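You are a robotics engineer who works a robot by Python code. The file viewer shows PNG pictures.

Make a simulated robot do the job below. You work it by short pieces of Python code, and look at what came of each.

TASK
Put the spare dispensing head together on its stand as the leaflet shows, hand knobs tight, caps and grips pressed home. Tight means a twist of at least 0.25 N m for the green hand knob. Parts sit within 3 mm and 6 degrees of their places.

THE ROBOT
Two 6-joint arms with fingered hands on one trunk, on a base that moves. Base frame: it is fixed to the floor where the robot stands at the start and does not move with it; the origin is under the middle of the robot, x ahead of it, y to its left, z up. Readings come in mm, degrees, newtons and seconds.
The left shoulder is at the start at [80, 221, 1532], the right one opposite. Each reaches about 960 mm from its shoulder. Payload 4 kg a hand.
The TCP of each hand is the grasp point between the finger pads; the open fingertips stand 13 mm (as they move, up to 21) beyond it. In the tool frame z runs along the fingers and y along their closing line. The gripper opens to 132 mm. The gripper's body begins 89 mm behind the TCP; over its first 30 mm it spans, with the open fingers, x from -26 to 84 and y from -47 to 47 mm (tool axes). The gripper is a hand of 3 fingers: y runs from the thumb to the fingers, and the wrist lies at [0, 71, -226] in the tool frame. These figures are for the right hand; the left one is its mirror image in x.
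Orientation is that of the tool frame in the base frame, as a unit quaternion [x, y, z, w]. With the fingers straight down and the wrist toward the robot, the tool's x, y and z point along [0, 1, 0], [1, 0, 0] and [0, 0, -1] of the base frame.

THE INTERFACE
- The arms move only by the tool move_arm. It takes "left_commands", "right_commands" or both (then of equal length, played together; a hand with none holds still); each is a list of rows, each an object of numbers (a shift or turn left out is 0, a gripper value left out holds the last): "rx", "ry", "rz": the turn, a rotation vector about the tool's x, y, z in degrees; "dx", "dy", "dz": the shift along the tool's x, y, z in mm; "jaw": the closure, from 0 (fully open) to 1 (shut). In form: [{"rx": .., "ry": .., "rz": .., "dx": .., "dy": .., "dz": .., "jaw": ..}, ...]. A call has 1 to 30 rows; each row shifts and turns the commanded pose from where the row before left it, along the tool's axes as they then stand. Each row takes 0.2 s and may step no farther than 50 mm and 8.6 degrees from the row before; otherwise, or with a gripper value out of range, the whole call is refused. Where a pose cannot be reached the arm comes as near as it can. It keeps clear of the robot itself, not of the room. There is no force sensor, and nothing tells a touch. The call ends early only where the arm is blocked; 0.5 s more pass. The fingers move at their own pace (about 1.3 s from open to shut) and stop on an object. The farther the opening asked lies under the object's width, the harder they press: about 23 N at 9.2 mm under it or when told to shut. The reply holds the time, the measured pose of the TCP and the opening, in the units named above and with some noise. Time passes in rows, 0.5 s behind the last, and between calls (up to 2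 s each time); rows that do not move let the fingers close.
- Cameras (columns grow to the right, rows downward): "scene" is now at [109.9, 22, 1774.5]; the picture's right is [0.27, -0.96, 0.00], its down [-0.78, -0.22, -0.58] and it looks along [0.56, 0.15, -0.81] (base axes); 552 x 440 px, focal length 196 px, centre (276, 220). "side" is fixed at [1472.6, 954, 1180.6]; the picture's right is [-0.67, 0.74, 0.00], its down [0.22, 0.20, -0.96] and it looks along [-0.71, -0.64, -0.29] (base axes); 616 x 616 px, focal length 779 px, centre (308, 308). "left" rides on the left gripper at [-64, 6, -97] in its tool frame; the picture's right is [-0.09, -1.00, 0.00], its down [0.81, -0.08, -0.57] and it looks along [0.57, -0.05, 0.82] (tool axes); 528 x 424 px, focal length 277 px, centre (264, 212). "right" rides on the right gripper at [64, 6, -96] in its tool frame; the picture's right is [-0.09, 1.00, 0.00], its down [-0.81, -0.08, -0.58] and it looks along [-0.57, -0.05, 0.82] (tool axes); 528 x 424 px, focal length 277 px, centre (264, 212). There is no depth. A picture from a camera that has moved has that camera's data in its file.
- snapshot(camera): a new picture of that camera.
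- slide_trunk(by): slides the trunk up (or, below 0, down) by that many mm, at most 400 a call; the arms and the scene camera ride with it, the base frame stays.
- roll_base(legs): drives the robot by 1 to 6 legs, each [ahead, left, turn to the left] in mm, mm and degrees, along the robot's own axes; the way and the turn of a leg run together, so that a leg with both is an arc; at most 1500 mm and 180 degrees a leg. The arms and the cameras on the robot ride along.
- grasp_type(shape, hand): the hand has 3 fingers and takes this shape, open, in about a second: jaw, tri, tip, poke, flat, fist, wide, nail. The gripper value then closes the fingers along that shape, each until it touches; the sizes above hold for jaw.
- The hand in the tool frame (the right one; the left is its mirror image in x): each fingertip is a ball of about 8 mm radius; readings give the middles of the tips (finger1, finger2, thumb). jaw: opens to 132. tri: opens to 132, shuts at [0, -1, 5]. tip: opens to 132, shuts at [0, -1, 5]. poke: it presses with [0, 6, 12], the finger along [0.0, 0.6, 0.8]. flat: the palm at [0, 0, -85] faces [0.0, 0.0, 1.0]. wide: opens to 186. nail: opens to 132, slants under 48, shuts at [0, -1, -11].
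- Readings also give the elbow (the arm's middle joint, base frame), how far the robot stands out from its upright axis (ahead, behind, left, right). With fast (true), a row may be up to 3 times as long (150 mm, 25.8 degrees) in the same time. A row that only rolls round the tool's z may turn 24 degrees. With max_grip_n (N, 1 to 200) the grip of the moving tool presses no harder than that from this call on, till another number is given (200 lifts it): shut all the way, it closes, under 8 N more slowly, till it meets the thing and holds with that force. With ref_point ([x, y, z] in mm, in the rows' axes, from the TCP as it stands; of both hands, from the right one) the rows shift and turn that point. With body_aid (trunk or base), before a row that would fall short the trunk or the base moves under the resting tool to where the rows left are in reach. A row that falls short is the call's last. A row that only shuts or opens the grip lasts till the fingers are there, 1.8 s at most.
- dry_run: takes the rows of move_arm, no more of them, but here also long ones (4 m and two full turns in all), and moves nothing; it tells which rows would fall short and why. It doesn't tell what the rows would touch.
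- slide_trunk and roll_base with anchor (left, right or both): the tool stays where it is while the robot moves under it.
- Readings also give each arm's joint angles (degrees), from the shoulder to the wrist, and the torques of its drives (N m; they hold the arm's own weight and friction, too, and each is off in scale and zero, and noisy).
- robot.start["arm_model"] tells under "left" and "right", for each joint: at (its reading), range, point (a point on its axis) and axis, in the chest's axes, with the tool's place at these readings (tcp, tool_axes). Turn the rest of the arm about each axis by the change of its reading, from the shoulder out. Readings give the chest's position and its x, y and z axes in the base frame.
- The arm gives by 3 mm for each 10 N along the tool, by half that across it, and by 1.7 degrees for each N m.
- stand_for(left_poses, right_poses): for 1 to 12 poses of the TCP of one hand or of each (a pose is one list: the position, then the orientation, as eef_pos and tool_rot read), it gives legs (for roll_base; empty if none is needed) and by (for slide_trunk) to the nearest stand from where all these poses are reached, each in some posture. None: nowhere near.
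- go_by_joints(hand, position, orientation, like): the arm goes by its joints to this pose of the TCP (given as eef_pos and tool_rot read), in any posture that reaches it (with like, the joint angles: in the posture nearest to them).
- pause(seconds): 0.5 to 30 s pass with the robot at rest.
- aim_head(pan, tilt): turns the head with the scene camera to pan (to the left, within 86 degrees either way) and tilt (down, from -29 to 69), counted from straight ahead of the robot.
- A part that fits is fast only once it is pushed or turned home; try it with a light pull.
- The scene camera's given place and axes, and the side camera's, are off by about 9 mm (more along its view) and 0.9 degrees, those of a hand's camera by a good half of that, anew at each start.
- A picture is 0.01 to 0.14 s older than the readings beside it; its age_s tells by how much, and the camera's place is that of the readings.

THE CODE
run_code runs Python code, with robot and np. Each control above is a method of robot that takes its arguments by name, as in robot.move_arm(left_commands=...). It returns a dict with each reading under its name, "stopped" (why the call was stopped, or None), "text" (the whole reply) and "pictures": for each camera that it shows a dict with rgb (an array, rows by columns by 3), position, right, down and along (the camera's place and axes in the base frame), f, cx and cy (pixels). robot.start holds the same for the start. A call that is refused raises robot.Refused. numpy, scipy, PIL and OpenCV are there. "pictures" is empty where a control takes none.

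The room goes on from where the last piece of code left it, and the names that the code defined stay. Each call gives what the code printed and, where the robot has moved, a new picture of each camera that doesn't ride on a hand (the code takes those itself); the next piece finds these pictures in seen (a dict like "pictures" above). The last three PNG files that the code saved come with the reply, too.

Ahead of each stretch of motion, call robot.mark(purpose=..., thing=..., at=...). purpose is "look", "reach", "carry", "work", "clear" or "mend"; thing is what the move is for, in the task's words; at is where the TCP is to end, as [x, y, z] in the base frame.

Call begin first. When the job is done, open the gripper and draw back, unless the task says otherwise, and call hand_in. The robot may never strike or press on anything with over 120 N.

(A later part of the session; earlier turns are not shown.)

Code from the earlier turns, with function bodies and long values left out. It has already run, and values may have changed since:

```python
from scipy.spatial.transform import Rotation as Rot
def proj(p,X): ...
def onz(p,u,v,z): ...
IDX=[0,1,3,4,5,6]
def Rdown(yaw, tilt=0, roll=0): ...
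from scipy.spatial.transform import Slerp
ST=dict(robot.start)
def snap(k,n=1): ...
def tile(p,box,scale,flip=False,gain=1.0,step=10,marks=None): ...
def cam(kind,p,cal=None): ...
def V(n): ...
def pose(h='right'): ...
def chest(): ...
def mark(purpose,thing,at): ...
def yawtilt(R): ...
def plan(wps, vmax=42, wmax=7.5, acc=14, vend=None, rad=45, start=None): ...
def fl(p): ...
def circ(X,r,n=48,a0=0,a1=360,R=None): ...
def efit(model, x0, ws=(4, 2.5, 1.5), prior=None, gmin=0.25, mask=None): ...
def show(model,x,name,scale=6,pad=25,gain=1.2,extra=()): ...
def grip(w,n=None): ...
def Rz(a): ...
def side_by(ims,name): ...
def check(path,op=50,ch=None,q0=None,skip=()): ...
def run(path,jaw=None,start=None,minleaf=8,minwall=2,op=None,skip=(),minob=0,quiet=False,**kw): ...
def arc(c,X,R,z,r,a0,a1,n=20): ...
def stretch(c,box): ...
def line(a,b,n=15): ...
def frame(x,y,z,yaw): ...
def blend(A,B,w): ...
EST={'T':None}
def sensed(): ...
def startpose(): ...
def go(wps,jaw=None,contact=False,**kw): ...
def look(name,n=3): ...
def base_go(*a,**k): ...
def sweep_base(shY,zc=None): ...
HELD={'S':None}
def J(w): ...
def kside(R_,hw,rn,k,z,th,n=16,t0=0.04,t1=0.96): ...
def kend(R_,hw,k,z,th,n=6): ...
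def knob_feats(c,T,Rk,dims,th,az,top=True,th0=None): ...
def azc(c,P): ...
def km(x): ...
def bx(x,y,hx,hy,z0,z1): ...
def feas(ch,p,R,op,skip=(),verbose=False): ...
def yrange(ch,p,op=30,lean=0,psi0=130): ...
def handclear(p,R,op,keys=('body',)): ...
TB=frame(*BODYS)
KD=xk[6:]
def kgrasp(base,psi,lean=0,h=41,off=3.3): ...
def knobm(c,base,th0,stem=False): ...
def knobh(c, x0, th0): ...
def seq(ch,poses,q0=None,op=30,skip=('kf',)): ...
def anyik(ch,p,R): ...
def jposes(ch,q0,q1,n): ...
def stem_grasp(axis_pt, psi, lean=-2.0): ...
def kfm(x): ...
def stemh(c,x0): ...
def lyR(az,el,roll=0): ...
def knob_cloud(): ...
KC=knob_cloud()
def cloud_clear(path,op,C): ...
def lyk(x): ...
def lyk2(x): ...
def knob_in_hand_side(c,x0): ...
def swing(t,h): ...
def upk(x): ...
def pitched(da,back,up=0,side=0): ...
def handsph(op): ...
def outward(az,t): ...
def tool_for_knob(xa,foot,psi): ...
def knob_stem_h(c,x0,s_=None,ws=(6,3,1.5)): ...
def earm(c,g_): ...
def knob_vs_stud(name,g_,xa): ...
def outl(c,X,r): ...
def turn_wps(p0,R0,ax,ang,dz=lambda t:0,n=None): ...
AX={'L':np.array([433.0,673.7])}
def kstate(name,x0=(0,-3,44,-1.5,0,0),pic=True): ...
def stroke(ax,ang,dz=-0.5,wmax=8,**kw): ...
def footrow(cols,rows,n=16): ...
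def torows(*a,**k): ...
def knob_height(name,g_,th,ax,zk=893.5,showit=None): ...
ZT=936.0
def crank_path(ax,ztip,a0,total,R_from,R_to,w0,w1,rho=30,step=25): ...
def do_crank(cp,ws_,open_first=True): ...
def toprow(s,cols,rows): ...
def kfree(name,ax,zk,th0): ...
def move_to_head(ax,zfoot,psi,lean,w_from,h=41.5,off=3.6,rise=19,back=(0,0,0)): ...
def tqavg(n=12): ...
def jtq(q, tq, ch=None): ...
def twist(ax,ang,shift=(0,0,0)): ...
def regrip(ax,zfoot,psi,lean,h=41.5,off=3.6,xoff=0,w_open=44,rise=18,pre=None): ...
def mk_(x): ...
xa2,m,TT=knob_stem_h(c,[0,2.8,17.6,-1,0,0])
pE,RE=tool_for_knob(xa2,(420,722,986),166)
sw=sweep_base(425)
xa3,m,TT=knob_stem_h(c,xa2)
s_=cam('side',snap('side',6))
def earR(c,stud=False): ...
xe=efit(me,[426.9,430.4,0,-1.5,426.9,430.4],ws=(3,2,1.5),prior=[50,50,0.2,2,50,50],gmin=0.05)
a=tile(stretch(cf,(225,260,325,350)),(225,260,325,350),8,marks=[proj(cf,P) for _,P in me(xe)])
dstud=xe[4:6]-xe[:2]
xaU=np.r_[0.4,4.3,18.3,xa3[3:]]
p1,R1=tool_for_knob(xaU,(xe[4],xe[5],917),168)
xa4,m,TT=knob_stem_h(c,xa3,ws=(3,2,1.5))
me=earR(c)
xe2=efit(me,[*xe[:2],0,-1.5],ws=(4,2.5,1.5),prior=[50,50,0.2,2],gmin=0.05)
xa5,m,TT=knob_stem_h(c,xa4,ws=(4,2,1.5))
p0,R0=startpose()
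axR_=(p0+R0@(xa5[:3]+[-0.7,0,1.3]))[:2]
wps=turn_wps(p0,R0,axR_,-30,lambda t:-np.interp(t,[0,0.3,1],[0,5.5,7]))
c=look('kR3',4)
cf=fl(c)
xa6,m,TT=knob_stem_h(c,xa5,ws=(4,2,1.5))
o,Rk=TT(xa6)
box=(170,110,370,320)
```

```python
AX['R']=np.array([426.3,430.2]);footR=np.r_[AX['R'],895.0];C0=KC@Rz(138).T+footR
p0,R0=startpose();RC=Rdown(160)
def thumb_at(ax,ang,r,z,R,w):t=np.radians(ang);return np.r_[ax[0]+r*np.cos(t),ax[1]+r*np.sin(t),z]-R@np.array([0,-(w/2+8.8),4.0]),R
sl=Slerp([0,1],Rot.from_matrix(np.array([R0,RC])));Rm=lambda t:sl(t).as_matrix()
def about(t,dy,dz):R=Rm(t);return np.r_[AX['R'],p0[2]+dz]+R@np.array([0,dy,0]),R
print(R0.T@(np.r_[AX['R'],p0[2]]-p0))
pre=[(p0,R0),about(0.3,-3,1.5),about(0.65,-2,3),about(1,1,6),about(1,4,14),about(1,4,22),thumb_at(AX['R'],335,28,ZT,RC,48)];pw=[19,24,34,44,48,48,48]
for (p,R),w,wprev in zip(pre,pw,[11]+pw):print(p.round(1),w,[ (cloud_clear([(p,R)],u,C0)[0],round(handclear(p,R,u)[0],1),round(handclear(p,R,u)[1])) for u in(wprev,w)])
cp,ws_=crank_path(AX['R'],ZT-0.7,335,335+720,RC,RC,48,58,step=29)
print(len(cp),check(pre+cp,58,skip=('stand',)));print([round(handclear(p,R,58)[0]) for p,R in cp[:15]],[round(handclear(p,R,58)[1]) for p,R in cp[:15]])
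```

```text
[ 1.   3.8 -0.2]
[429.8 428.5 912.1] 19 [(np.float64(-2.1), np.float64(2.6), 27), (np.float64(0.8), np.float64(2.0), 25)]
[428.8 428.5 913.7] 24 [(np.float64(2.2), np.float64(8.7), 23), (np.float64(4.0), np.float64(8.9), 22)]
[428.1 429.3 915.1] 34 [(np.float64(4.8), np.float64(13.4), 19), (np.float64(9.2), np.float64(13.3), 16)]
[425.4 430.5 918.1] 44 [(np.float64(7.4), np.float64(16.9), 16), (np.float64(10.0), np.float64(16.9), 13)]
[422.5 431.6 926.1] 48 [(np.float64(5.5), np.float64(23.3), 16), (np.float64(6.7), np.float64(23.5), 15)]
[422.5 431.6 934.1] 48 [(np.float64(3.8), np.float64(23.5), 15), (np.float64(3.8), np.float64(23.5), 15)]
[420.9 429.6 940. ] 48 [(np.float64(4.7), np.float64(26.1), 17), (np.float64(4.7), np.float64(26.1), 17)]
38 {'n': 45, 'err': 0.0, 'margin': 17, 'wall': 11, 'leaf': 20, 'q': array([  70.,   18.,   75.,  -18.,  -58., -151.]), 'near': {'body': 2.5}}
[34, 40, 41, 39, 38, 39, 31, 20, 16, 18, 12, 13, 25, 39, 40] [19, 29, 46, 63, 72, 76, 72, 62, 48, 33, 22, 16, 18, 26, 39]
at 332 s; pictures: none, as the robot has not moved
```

```python
st=startpose();path=pre+cp;jw=[J(w) for w in pw+ws_]
mark('work','green hand knob',cp[-1][0])
# two calls, split where the thumb has come up
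r=run(pre,jw[:len(pre)],start=st,op=20,skip=('stand',),minleaf=0,minwall=0);EST['T']=blend(pre[-1],sensed(),0.5)
c=look('kR4',3)
def kfree(name,ax,zk,th0):
    c=look(name,4);az=azc(c,np.r_[ax,900])
    def mk_(x):
        F=knob_feats(c,frame(x[0],x[1],x[3],0),np.eye(3),KD,x[2],az,th0=th0);return F[:-4]+F[-1:]
    x=efit(mk_,[*ax,th0,zk],ws=(9,5,2.5,1.5),gmin=0.1,prior=[0.5,0.5,50,50]);print('knob',x.round(1),efit.info)
    cf=fl(c);uv=proj(cf,np.array([[*ax,zk+35]]))[0].astype(int);box=(max(0,uv[0]-100),max(0,uv[1]-90),min(528,uv[0]+100),min(424,uv[1]+90))
    return x,tile(stretch(cf,box),box,4.2,step=20,marks=[proj(cf,P) for _,P in mk_(x)])
x0_,a=kfree('kR4',AX['R'],896,138);assert abs(x0_[2]-138)<15
cp,ws_=crank_path(AX['R'],ZT-0.7,335,335+720,RC,RC,48,58,step=36.5);print(len(cp))
if len(cp)>30:cp,ws_=crank_path(AX['R'],ZT-0.7,335,335+720,RC,RC,48,58,step=37)
cp,ws_=crank_path(AX['R'],ZT-0.7,335,335+360,RC,RC,48,58,step=28);do_crank(cp,ws_,open_first=False)
x1_,b=kfree('kR5',AX['R'],894,-24)
side_by([a,b],'h.png')
```

```text
{'n': 7, 'err': 0.0, 'margin': 20, 'wall': 19, 'leaf': 20, 'q': array([  72.,   18.,   75.,  -17.,  -57., -152.]), 'near': {'body': 2.0}}
tcp [420.9 429.8 938.9] yaw/tilt/roll [160.2  -0.1   0.1] w 48.2 tips [[12.0, 32.3, 4.4], [-11.8, 31.7, 4.7], [0.6, -32.9, 3.9]] err [ 0.   0.2 -1.1] [0.1 0.1 0.2]
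knob [426.7 431.  137.9 895.6] n 52/52 med 0.32
30
{'n': 26, 'err': 0.0, 'margin': 17, 'wall': 18, 'leaf': 29, 'q': array([  70.,   18.,   76.,  -19.,  -58., -150.]), 'near': {'body': 7.7}}
tcp [420.8 443.8 939.3] yaw/tilt/roll [160.3  -0.1  -0.2] w 59.4 tips [[11.8, 36.1, 5.2], [-12.0, 36.9, 4.9], [-0.2, -40.1, 3.9]] err [1.5 0.7 0. ] [-0.2  0.1  0.3]
sensed - aim [ 1.4 -0.2 -0.9]
knob [426.3 429.9 -29.4 894.2] n 52/52 med 0.33
at 341 s; pictures: scene, side, h.png
```

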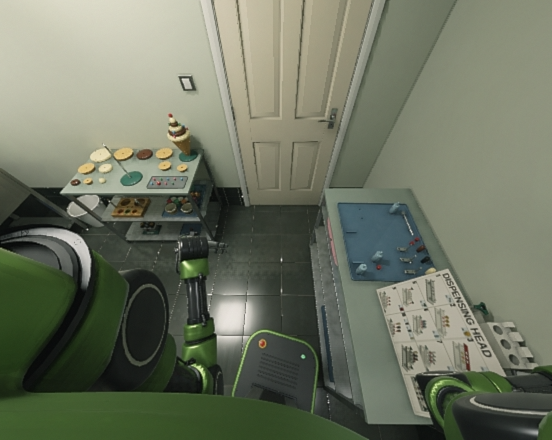

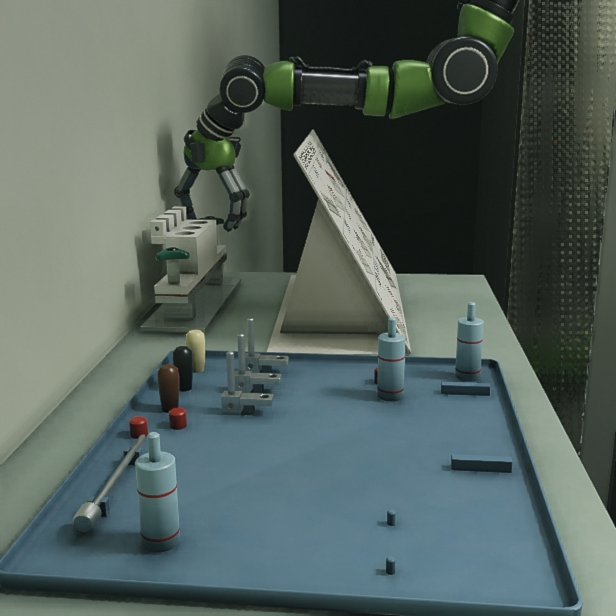

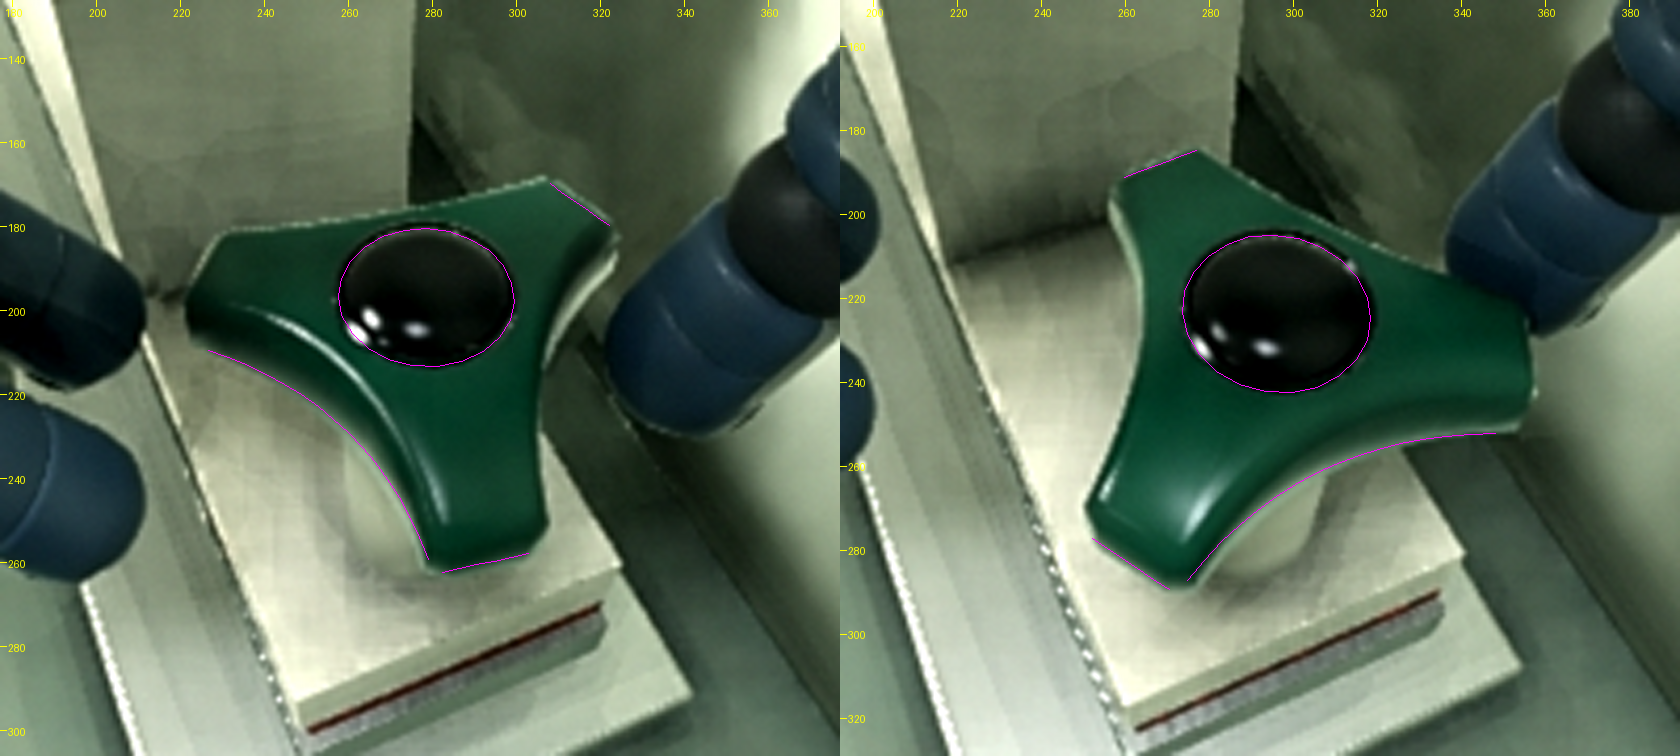

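```python
cp,ws_=crank_path(AX['R'],ZT-1.5,0,470,RC,RC,58,58,step=28);do_crank(cp,ws_,open_first=False)
x2_,b=kfree('kR6',AX['R'],892.5,-139);b.save('h.png');print(ST['right_joint torques'])
```

```text
{'n': 18, 'err': 0.0, 'margin': 17, 'wall': 18, 'leaf': 28, 'q': array([  73.,   12.,   85.,  -16.,  -59., -155.]), 'near': {'body': 8.0}}
tcp [381.4 415.9 938.9] yaw/tilt/roll [159.8  -0.3  -0.2] w 58.1 tips [[11.8, 36.1, 5.2], [-12.0, 36.9, 4.9], [-0.5, -37.9, 4.0]] err [ 0.4 -0.4  0.4] [-0.2  0.3 -0.2]
sensed - aim [-0.7  0.4  0.6]
knob [ 426.8  430.1 -143.2  892.3] n 72/74 med 0.32
[-0.73, 13.98, -0.16, 7.24, 0.02, 0.19, 0.15]
at 345 s; pictures: scene, side, h.png
```

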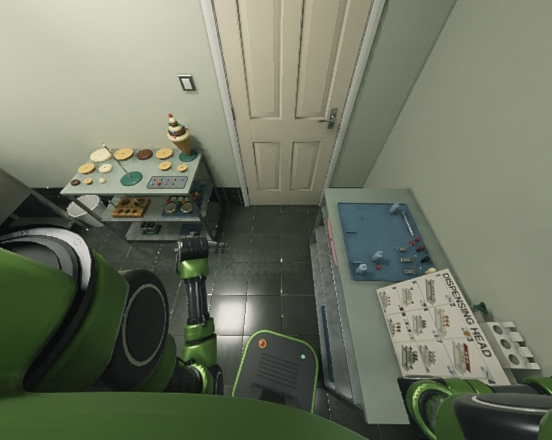

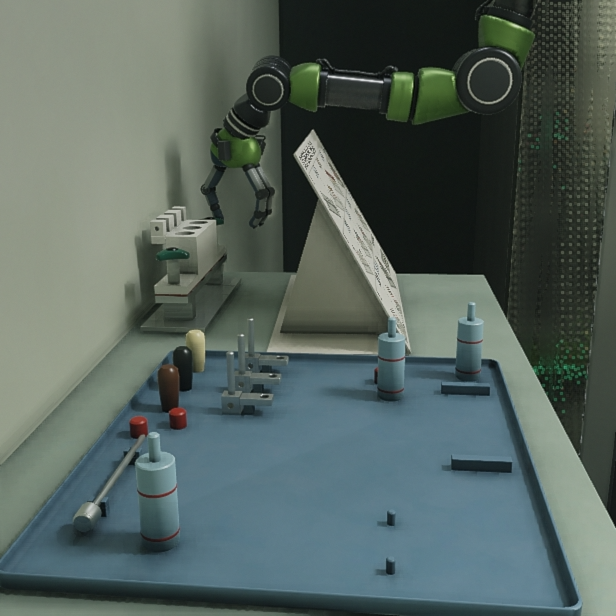

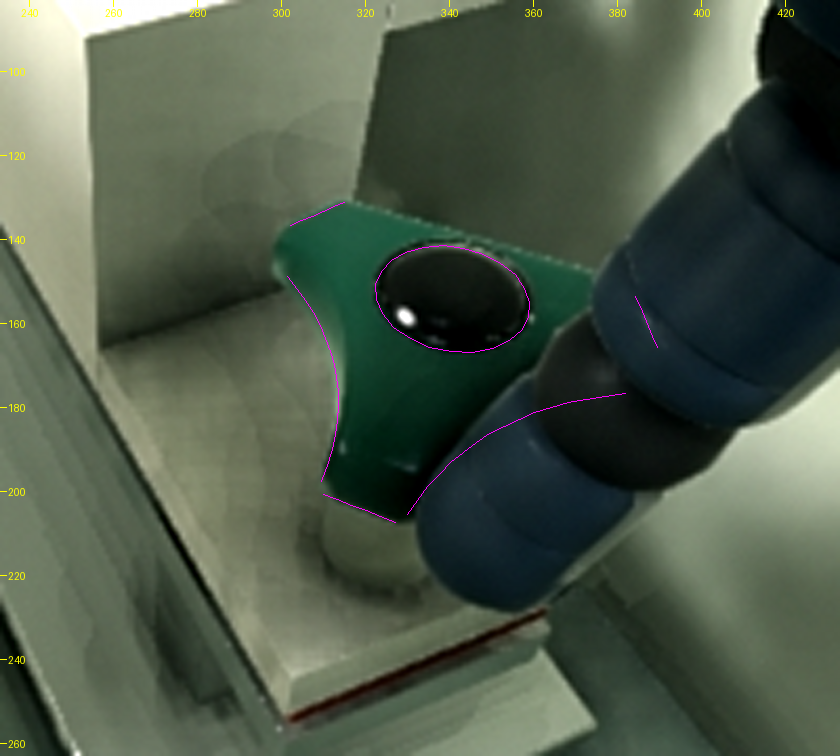

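```python
cp=[thumb_at(AX['R'],a,28.5,ZT-1.5,RC,58) for a in(241,226,214)];do_crank(cp,[58]*3,open_first=False)
x3_,b=kfree('kR7',AX['R'],892,-177);b.save('h.png');print(ST['right_joint torques'])
```

```text
{'n': 3, 'err': 0.0, 'margin': 18, 'wall': 61, 'leaf': 28, 'q': array([  72.,    9.,   87.,  -17.,  -60., -153.]), 'near': {}}
tcp [366.4 425.9 939.1] yaw/tilt/roll [159.7  -0.2  -0. ] w 56.8 tips [[11.8, 36.1, 5.2], [-12.0, 36.9, 4.9], [-0.7, -37.2, 3.8]] err [-0.8 -1.3  0.6] [-0.   0.2 -0.3]
sensed - aim [-0.8 -0.8  0.3]
knob [ 424.3  429.  -174.1  894.6] n 44/52 med 0.21
[-1.13, 12.82, -0.12, 7.91, 0.19, 0.34, 0.18]
at 346 s; pictures: scene, side, h.png
```

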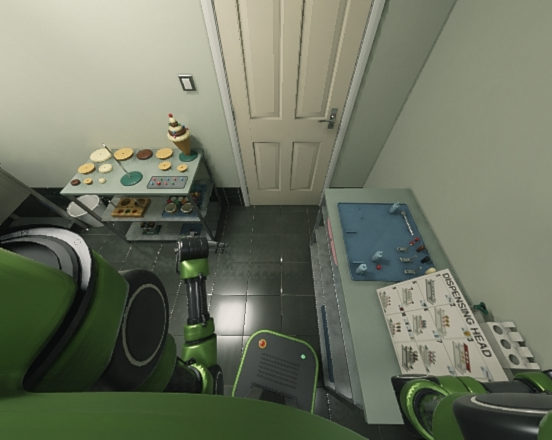

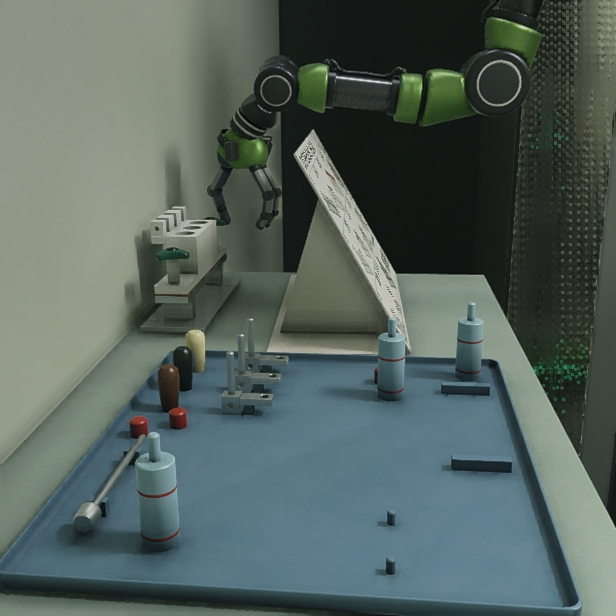

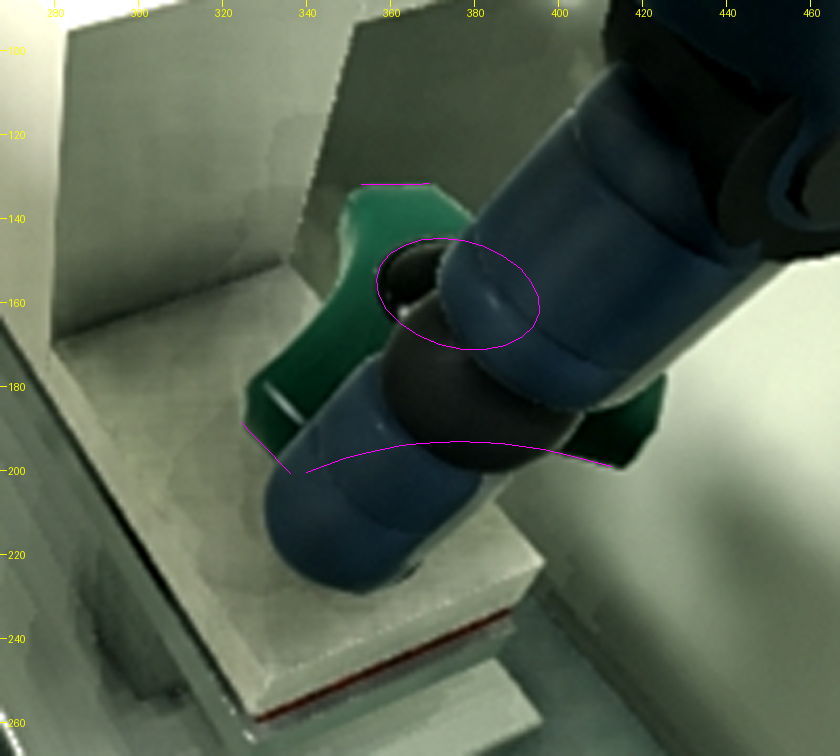

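```python
p0,R0=startpose();pT,RT=kgrasp(np.r_[AX['R'],891.8],168,-3.5,41.5,3.0);pT=pT+RT[:,0]*5.0;mark('reach','green hand knob',pT)
C0=KC@Rz(185).T+np.r_[AX['R'],892]
wps=[(p0+[1,-3,21],R0),(pT+[0,0,22],RT),(pT,RT)]
path=plan(wps,start=(p0,R0),rad=10,vmax=30,acc=14,vend=6);print(cloud_clear(path,58,C0),cloud_clear(path,45,C0))
go(wps,jaw=lambda n:[J(58)]*2+[J(45)]*(n-2),rad=10,vmax=30,acc=14,vend=6,op=46,skip=('stand',),minleaf=0,minwall=0)
xh,o,th=kstate('kR8',(-4,-2.8,44.5,3.5,0,-17),pic=False)
grip(0,25)
S_=sensed();p0,R0=startpose();print('after grip: sensed-aim',S_[0]-p0,yawtilt(S_[1])[0]-yawtilt(R0)[0])
tq0=np.array(ST['right_joint torques'])[IDX]
xh,o,th=kstate('kR9',xh,pic=False)
axR_=(S_[0]+S_[1]@(xh[:3]+[-1,0,1.7]))[:2];print(axR_,[round(handclear(p,R,36)[0],1) for p,R in turn_wps(p0,R0,axR_,-100,n=10)])
twist(axR_,-30)
xh,o,th=kstate('kR10',xh)
```

```text
[ 7.9  8.1  9.7 10.9  7.3  7.2] [7.3 8.6 7.9 7.4 1.9 1.7]
{'n': 6, 'err': 0.0, 'margin': 7, 'wall': 11, 'leaf': 40, 'q': array([  74.,   20.,   73.,   -9.,  -58., -164.]), 'near': {}}
tcp [421.6 427.3 937.4] yaw/tilt/roll [168.1  -3.4   0.8] w 45.8 tips [[12.4, 30.1, 5.3], [-11.9, 30.1, 5.1], [-0.5, -31.6, 3.8]] err [-1.   1.5 -0.6] [ 0.1 -0.   0.1]
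sensed - aim [ 0.2  1.2 -0.6]
in hand [ -2.3  -5.7  44.1   3.4   1.4 -18.3] n 78/78 med 0.22 foot [426.2 428.3 893.3] lobe -173.6 tq [ 0.2 16.5 -0.1  7.5 -0.1  0.6  0.1]
grip: tcp [421.7 428.3 937.5] yaw/tilt/roll [168.1  -3.4   0.9] w 37.2 tips [[12.0, 26.8, 4.6], [-11.9, 20.5, 3.9], [-0.5, -31.6, 3.8]] None
after grip: sensed-aim [-0.6  1.8  0.2] 0.1534422756327558
in hand [ -1.4  -6.1  43.8   3.5   1.5 -18. ] n 84/84 med 0.27 foot [426.4 427.2 893.6] lobe -173.9 tq [ 0.2 16.7 -0.1  8.  -0.1  0.5  0.1]
[425.9 430. ] [np.float64(25.4), np.float64(17.7), np.float64(10.7), np.float64(5.5), np.float64(2.3), np.float64(0.3), np.float64(-0.3), np.float64(0.3), np.float64(-1.7), np.float64(-2.4)]
tcp [422.2 429.7 937.2] yaw/tilt/roll [138.4  -2.4   2.7] w 34.2 tips [[12.7, 24.2, 4.9], [-11.4, 17.2, 4.4], [0.1, -26.3, 3.2]] err [ 0.8  1.  -0.4] [ 0.4 -0.2  0.3]
sensed - aim [ 0.6  1.4 -0.6]
yaw lag 0.25 (reading 0.38) tq [ 1.9 -0.3 -1.4 -1.3 -0.9 -0.3] (array([ 4.9, -2.1, -2.4]), array([-0.9,  1.6, -0.7]))
in hand [ -1.2  -5.6  43.9   3.3   1.6 -15.5] n 84/84 med 0.26 foot [424.4 427.6 893.4] lobe 153.6 tq [ 2.1 16.4 -0.1  6.5 -1.4 -0.4 -0.2]
at 354 s; pictures: scene, side, h.png
```

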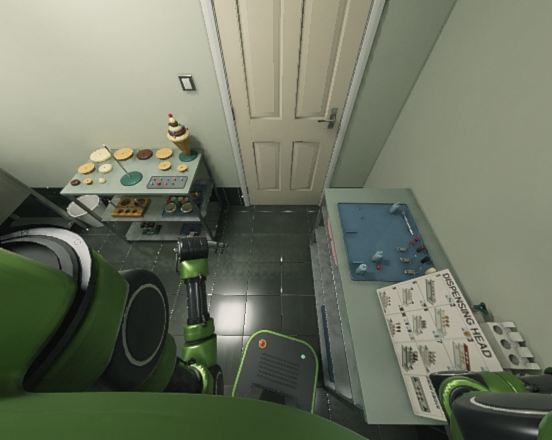

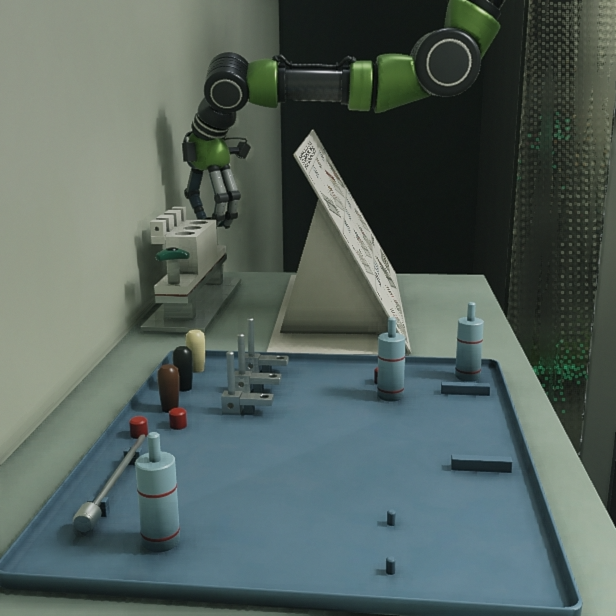

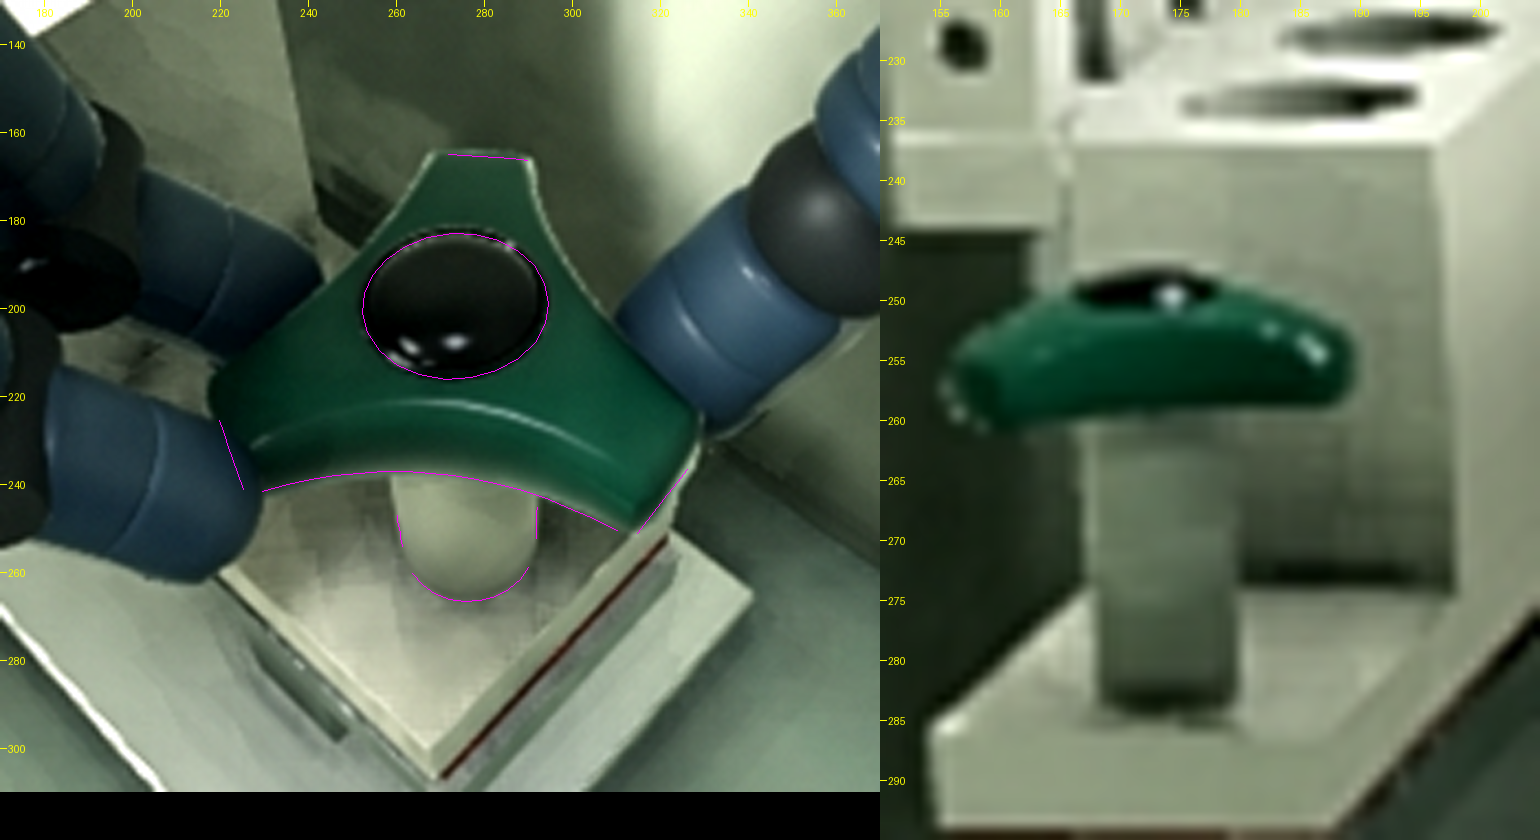

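```python
def twist(ax,ang,shift=(0,0,0),minob=-3):
    p0,R0=startpose();wps=turn_wps(p0,R0,ax,ang);n=len(wps);wps=[(p+np.array(shift)*(i+1)/n,R) for i,(p,R) in enumerate(wps)];mark('work','green hand knob',wps[-1][0])
    go(wps,rad=2,wmax=4,acc=16,op=30,skip=('stand',),minleaf=0,minwall=0,minob=minob,contact=True,quiet=True)
    print('yaw lag %.2f (reading %.2f)'%(yawtilt(go.sensed[1])[0]-yawtilt(go.last[1])[0],yawtilt(pose()[1])[0]-yawtilt(go.last[1])[0]),'tq',np.array(ST['right_joint torques'])[IDX]-tq0)
twist(axR_+[0.3,0.5],-26,(0.5,0.8,0))
xh,o,th=kstate('kR11',xh)
```

```text
tcp [423.7 432.9 936.9] yaw/tilt/roll [112.4  -1.    3.6] w 34.1 tips [[12.7, 24.2, 4.9], [-11.4, 17.2, 4.4], [0.1, -26.3, 3.2]] err [ 2.1  1.1 -0.7] [ 0.3 -0.3  0.3]
sensed - aim [ 2.   0.3 -0.2]
yaw lag 0.34 (reading 0.36) tq [ 0.4  1.4 -1.3 -0.7 -1.1 -0.2]
in hand [ -0.7  -5.8  43.1   3.7   1.4 -15.7] n 78/78 med 0.26 foot [423.4 429.2 894.2] lobe 127.8 tq [ 0.6 18.1 -0.2  6.7 -0.9 -0.6 -0.1]
at 356 s; pictures: scene, side, h.png
```

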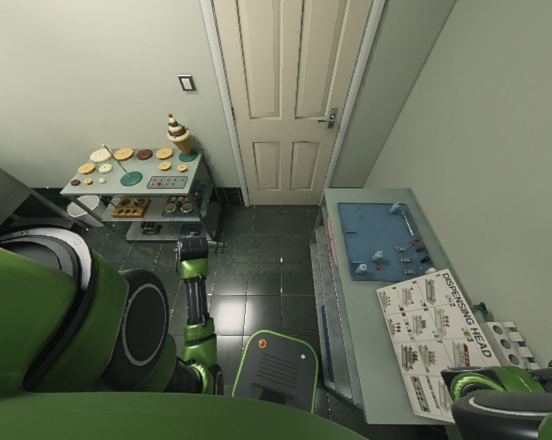

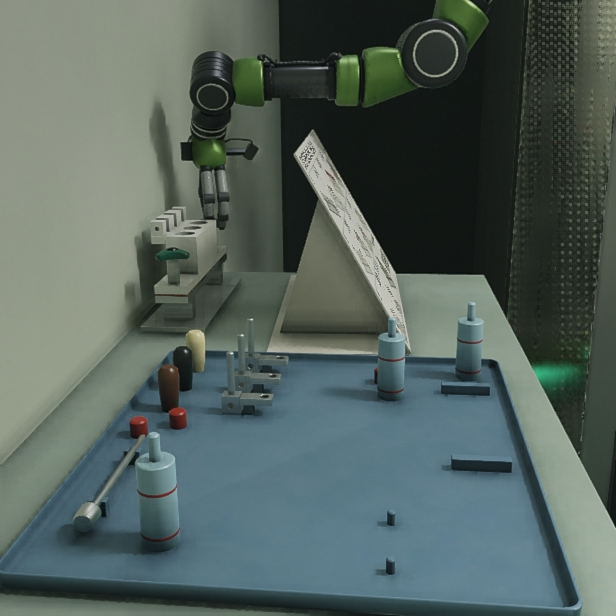

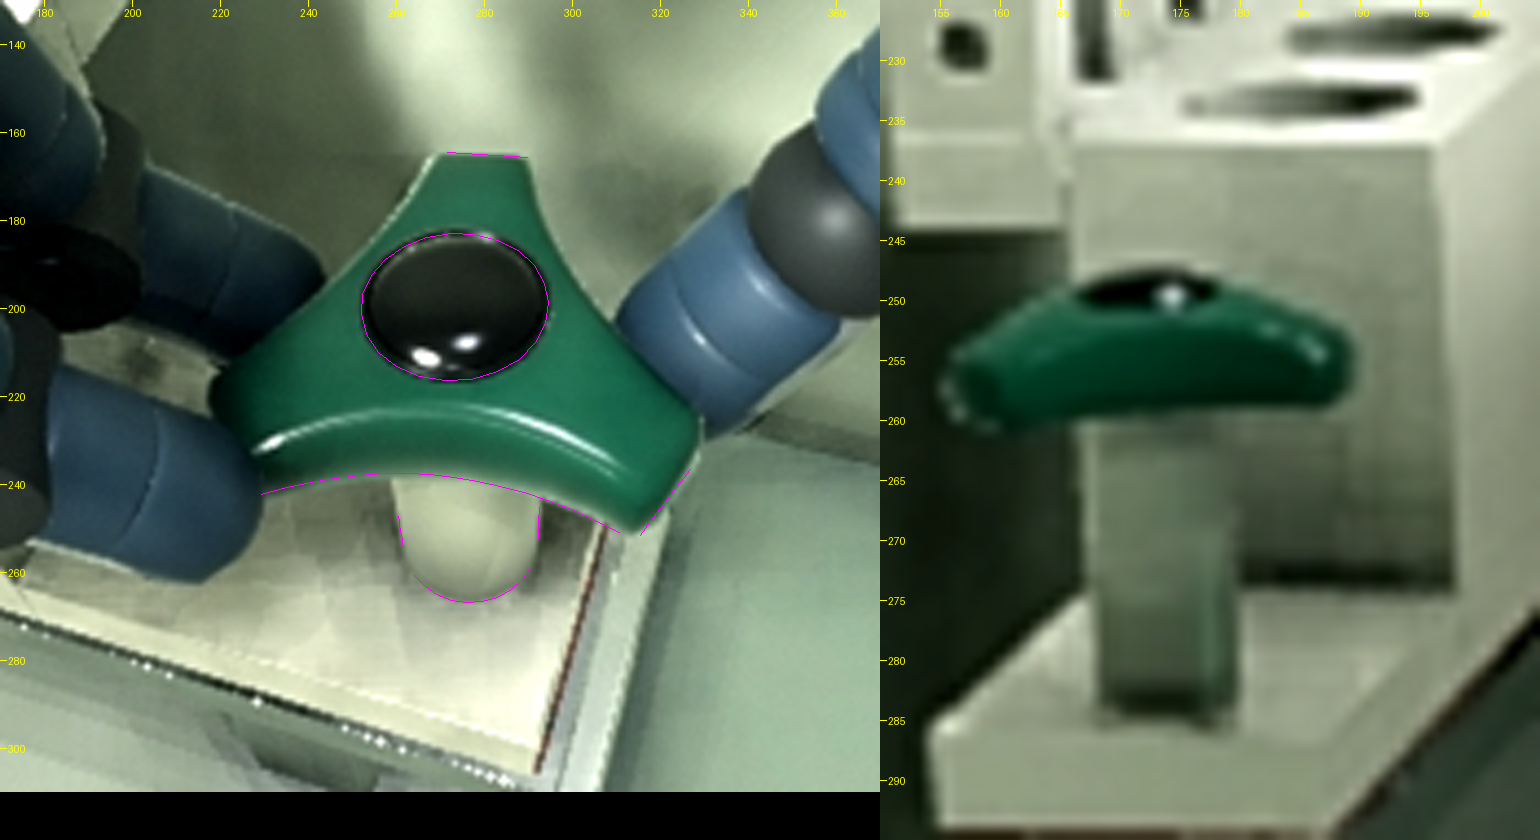

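```python
twist(np.array([425.4,430.6]),-16,(1.5,0.3,0))
xh,o,th=kstate('kR12',xh)
def gap_by_ear(name,g_,ax,th):
    c=V(name)
    def me(x):
        T=frame(x[0],x[1],891,-1.4)
        return [(c,T(line((-22,g_*16,0),(-2,g_*16,0),14))),(c,T(line((-24,g_*14,0),(-24,-g_*20,0),30)))]
    xe=efit(me,[*ax],ws=(3,2,1.2),gmin=0.04)
    def mf(x):return [(c,arc(c,np.array([x[0],x[1],891]),np.eye(3),0,8.7,-70,70,24))]
    xf=efit(mf,[*ax],ws=(4,2,1.2),gmin=0.04);d=c['position']-np.r_[xf,891];u=d[:2]/np.linalg.norm(d[:2])
    print(name,xe,xf,'off',xf-xe,'along',(xf-xe)@u,'slope',d[2]/np.linalg.norm(d[:2]));return lambda x:me(xe)+mf(xf)
mm=gap_by_ear('kR12',-1,[426,430],th);show(mm,None,'k.png',scale=8)
```

```text
tcp [424.4 432.4 936.3] yaw/tilt/roll [96.3 -0.2  3.8] w 34.3 tips [[12.7, 24.2, 4.9], [-11.4, 17.2, 4.4], [0.1, -26.3, 3.2]] err [ 0.9 -0.7 -1.3] [ 0.3 -0.2  0.2]
sensed - aim [ 0.7 -0.6 -1.1]
yaw lag 0.18 (reading 0.24) tq [ 1.4  4.6 -0.4 -1.  -0.6  0.1]
in hand [ -0.5  -5.5  43.    3.3   1.9 -17.5] n 78/78 med 0.14 foot [424.3 430.3 894.3] lobe 113.6 tq [ 1.6 21.3 -0.2  7.6 -1.1 -0.1  0.2]
kR12 [426.9 428.6] [426.5 430.5] off [-0.4  1.9] along 0.33771455423956215 slope 2.0082186380196387
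at 358 s; pictures: scene, side, h.png, k.png
```

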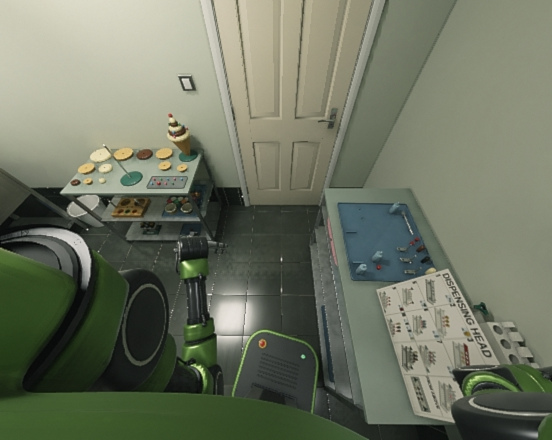

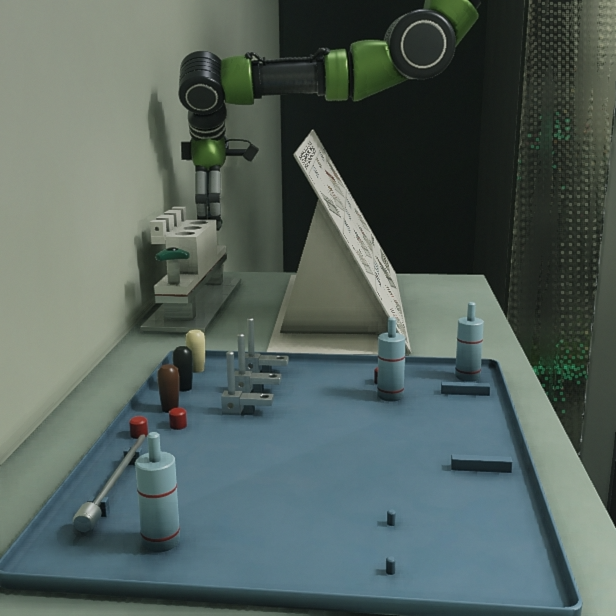

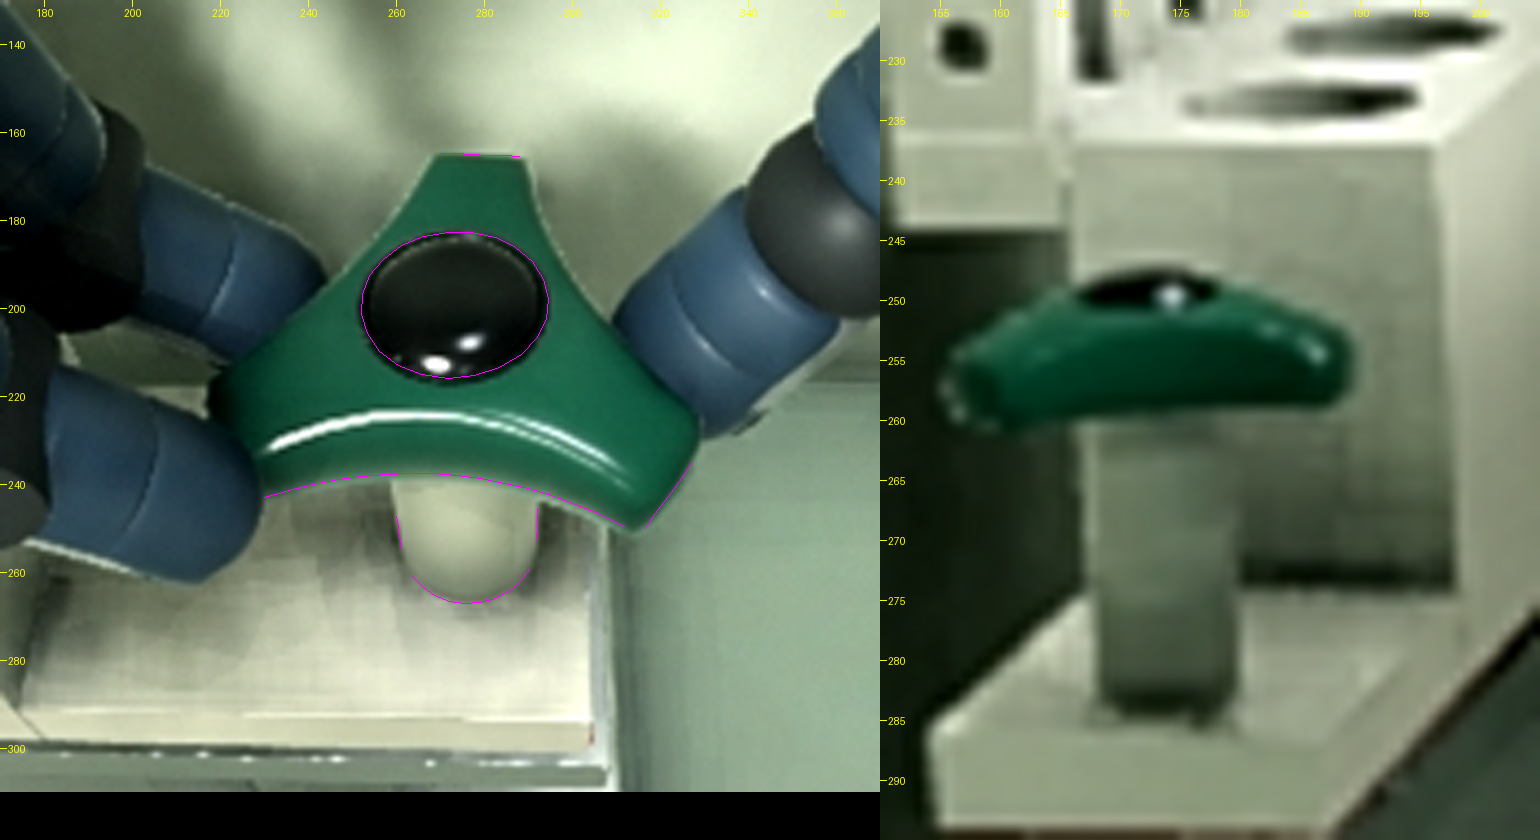

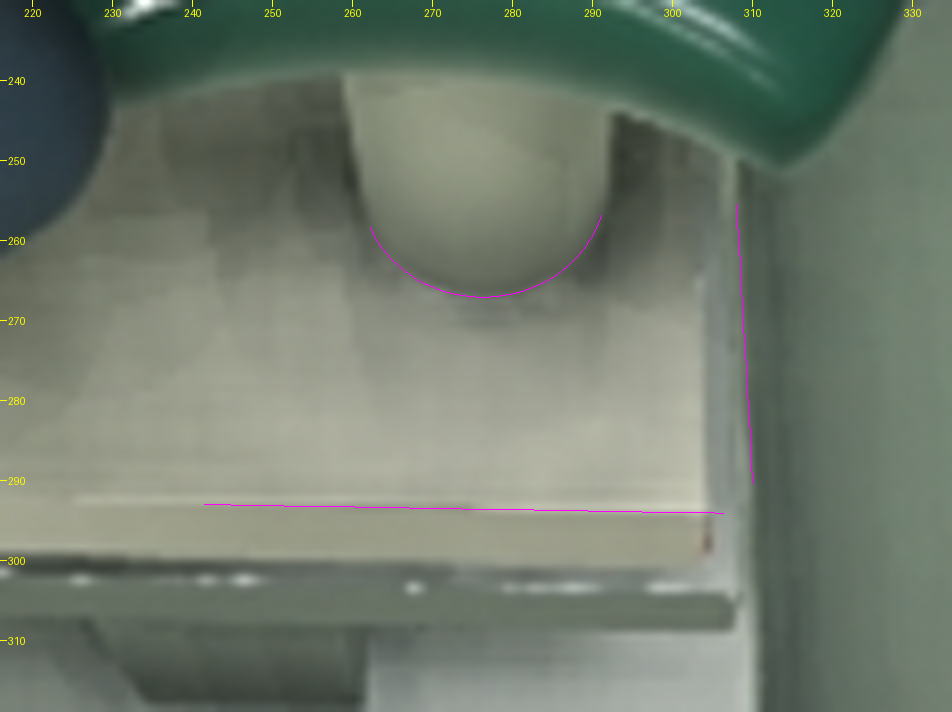

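```python
p0,R0=startpose();EST['T']=(p0,R0);C0=KC@Rz(113.6).T+np.r_[AX['R'],891.5];ZR=ZT-2.0
pa,Ra=thumb_at(AX['R'],279,28.5,ZR,RC,58)
wps=[(p0+[0,-2,21],R0),(pa+[0,0,21],RC),(pa,RC)]
path=plan(wps,start=(p0,R0),rad=9,wmax=8.3,acc=14,vend=7);n=len(path);ww=[41]*4+[58]*(n-4)
print([(cloud_clear([pp],w,C0)[0],round(handclear(*pp,w)[0],1)) for pp,w in zip(path,ww)])
mark('reach','green hand knob',pa)
st=(p0,R0);run([st]+path,[J(41)]+[J(w) for w in ww],start=st,op=41,skip=('stand',),minleaf=0,minwall=0,minob=-4);EST['T']=blend(path[-1],sensed(),0.6)
def nudge(a_from,a_to):
    n=max(2,int(round((a_from-a_to)/20)));cp=[thumb_at(AX['R'],a,29.2,ZR,RC,58) for a in np.linspace(a_from,a_to,n+1)[1:]]
    st=startpose();mark('work','green hand knob',cp[-1][0]);run(cp,J(58),start=st,op=58,skip=('stand',),minleaf=0,minwall=0,quiet=True);S_=sensed();EST['T']=cp[-1]
    t=np.radians(a_to);d=S_[0]-cp[-1][0];lag=d[:2]@[-np.sin(t),np.cos(t)];print('thumb at',a_to,'lag %.1f'%lag,'radial %.1f'%(d[:2]@[np.cos(t),np.sin(t)]),ST['right_joint torques']);return lag
a=279
for k in range(5):
    lag=nudge(a,a-50);a-=50
    if lag>1.7:break
x3_,b=kfree('kR13',AX['R'],892,a-28);b.save('h.png')
```

```text
[(np.float64(5.4), np.float64(6.2)), (np.float64(12.4), np.float64(13.9)), (np.float64(12.3), np.float64(14.7)), (np.float64(12.3), np.float64(15.8)), (np.float64(17.0), np.float64(15.5)), (np.float64(19.9), np.float64(21.7)), (np.float64(19.5), np.float64(29.3)), (np.float64(18.6), np.float64(37.2)), (np.float64(17.5), np.float64(44.1)), (np.float64(16.5), np.float64(49.7)), (np.float64(13.3), np.float64(53.1)), (np.float64(6.9), np.float64(44.9)), (np.float64(6.3), np.float64(38.6))]
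{'n': 14, 'err': 0.0, 'margin': 16, 'wall': 32, 'leaf': 32, 'q': array([  74.,   14.,   82.,  -16.,  -58., -155.]), 'near': {'body': -3.3}}
tcp [395.8 414.1 937.9] yaw/tilt/roll [159.9   0.1   0.4] w 57.3 tips [[13.1, 36.5, 5.1], [-12.7, 35.8, 4.9], [-0.6, -37.8, 4.1]] err [ 0.6 -0.9 -0.1] [ 0.4 -0.1 -0.1]
tcp [374.  419.4 938.3] yaw/tilt/roll [159.7   0.3   0.3] w 61.8 tips [[13.1, 36.5, 5.1], [-12.7, 35.8, 4.9], [0.1, -42.3, 4.0]] err [ 2.4 -1.7  0.3] [ 0.3 -0.3 -0.3]
thumb at 229 lag 3.1 radial -0.9 [-1.98, 11.08, -0.09, 7.17, 0.44, -0.26, 0.19]
knob [428.7 435.5 178.  886. ] n 47/52 med 0.38
at 363 s; pictures: scene, side, h.png
```

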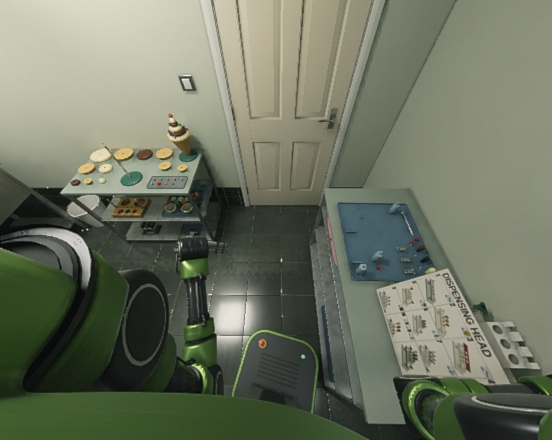

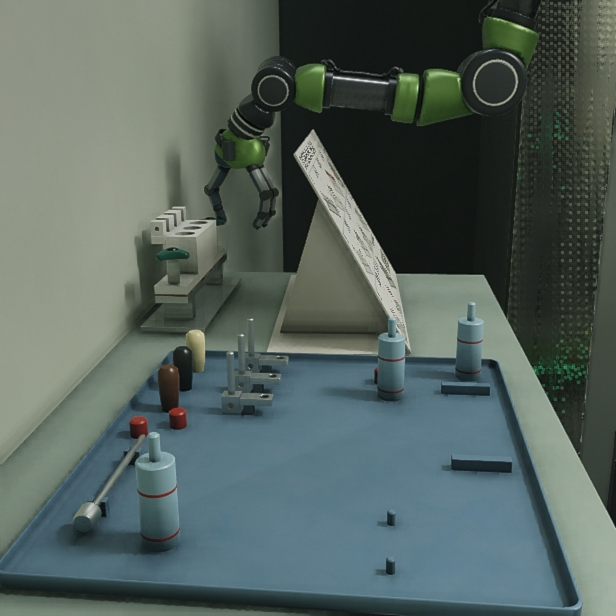

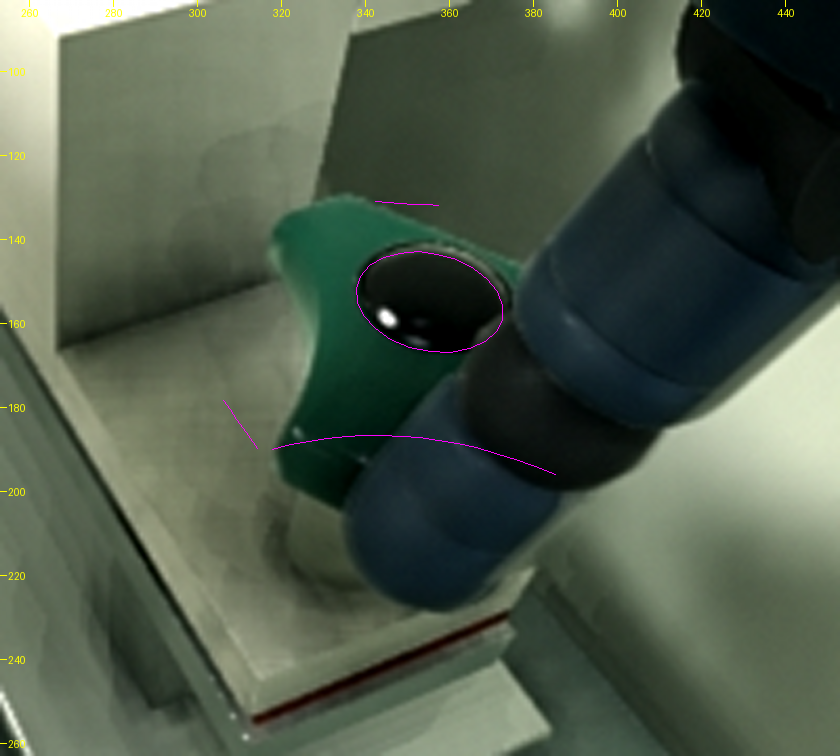

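```python
c=V('kR13');cf=fl(c)
for uv in[(318,140),(338,130)]:
    P=onz(cf,*uv,891.5+44.2)[:2]-AX['R'];print(np.degrees(np.arctan2(P[1],P[0])),np.hypot(*P))
thR=91.5
p0,R0=startpose();pT,RT=kgrasp(np.r_[AX['R'],891.5],thR+60,0,40.5,-4.8);mark('reach','green hand knob',pT)
C0=KC@Rz(thR).T+np.r_[AX['R'],891.5];t=np.radians(229);bk=np.array([-np.sin(t),np.cos(t),0])*9
wps=[(p0+bk+[0,0,2],R0),(p0+bk+[0,0,22],R0),(pT+[0,0,22],RT),(pT,RT)]
path=plan(wps,start=(p0,R0),rad=8,vmax=30,acc=12,vend=6);print(cloud_clear(path,53,C0))
go(wps,jaw=lambda n:[J(58)]*3+[J(53)]*(n-3),rad=8,vmax=30,acc=12,vend=6,op=53,skip=('stand',),minleaf=0,minwall=0)
xh,o,th=kstate('kR14',(0,4.8,44,0,0,60),pic=False)
x3_,b=kfree('kR14',AX['R'],892,thR);b.save('h.png')
p,R=V('kR14')['tool'];print('tips in knob frame',((np.array(ST['right_fingertips'])@R.T+p-np.r_[x3_[:2],x3_[3]])@Rz(x3_[2]+60)).round(1))
```

```text
112.8960853652825 24.39983001912194
78.94392876627577 25.29445443446592
[ 1.4 13.2 13.5 12.6 10.3  6.6  6.6]
{'n': 7, 'err': 0.0, 'margin': 17, 'wall': 9, 'leaf': 32, 'q': array([  71.,   21.,   71.,  -24.,  -59., -141.]), 'near': {}}
tcp [430.6 428.1 935.3] yaw/tilt/roll [151.5   0.1   0.1] w 53.5 tips [[12.1, 34.3, 5.2], [-12.2, 36.0, 4.7], [0.4, -35.0, 3.6]] err [ 0.1  0.2 -1.2] [ 0.1 -0.1  0. ]
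sensed - aim [-0.1  0.3 -1.4]
in hand [ 0.8  4.2 42.9  0.4  0.1 65.1] n 78/78 med 0.36 foot [426.4 429.5 892.8] lobe 86.4 tq [-0.1 17.3 -0.2  7.3 -0.3  0.5  0.1]
knob [426.3 430.   86.4 892.4] n 52/52 med 0.26
tips in knob frame [[ 28.6  14.4  38.1]
 [ 32.5  -9.7  38.6]
 [-39.4  -3.5  39.7]]
at 365 s; pictures: scene, side, h.png
```

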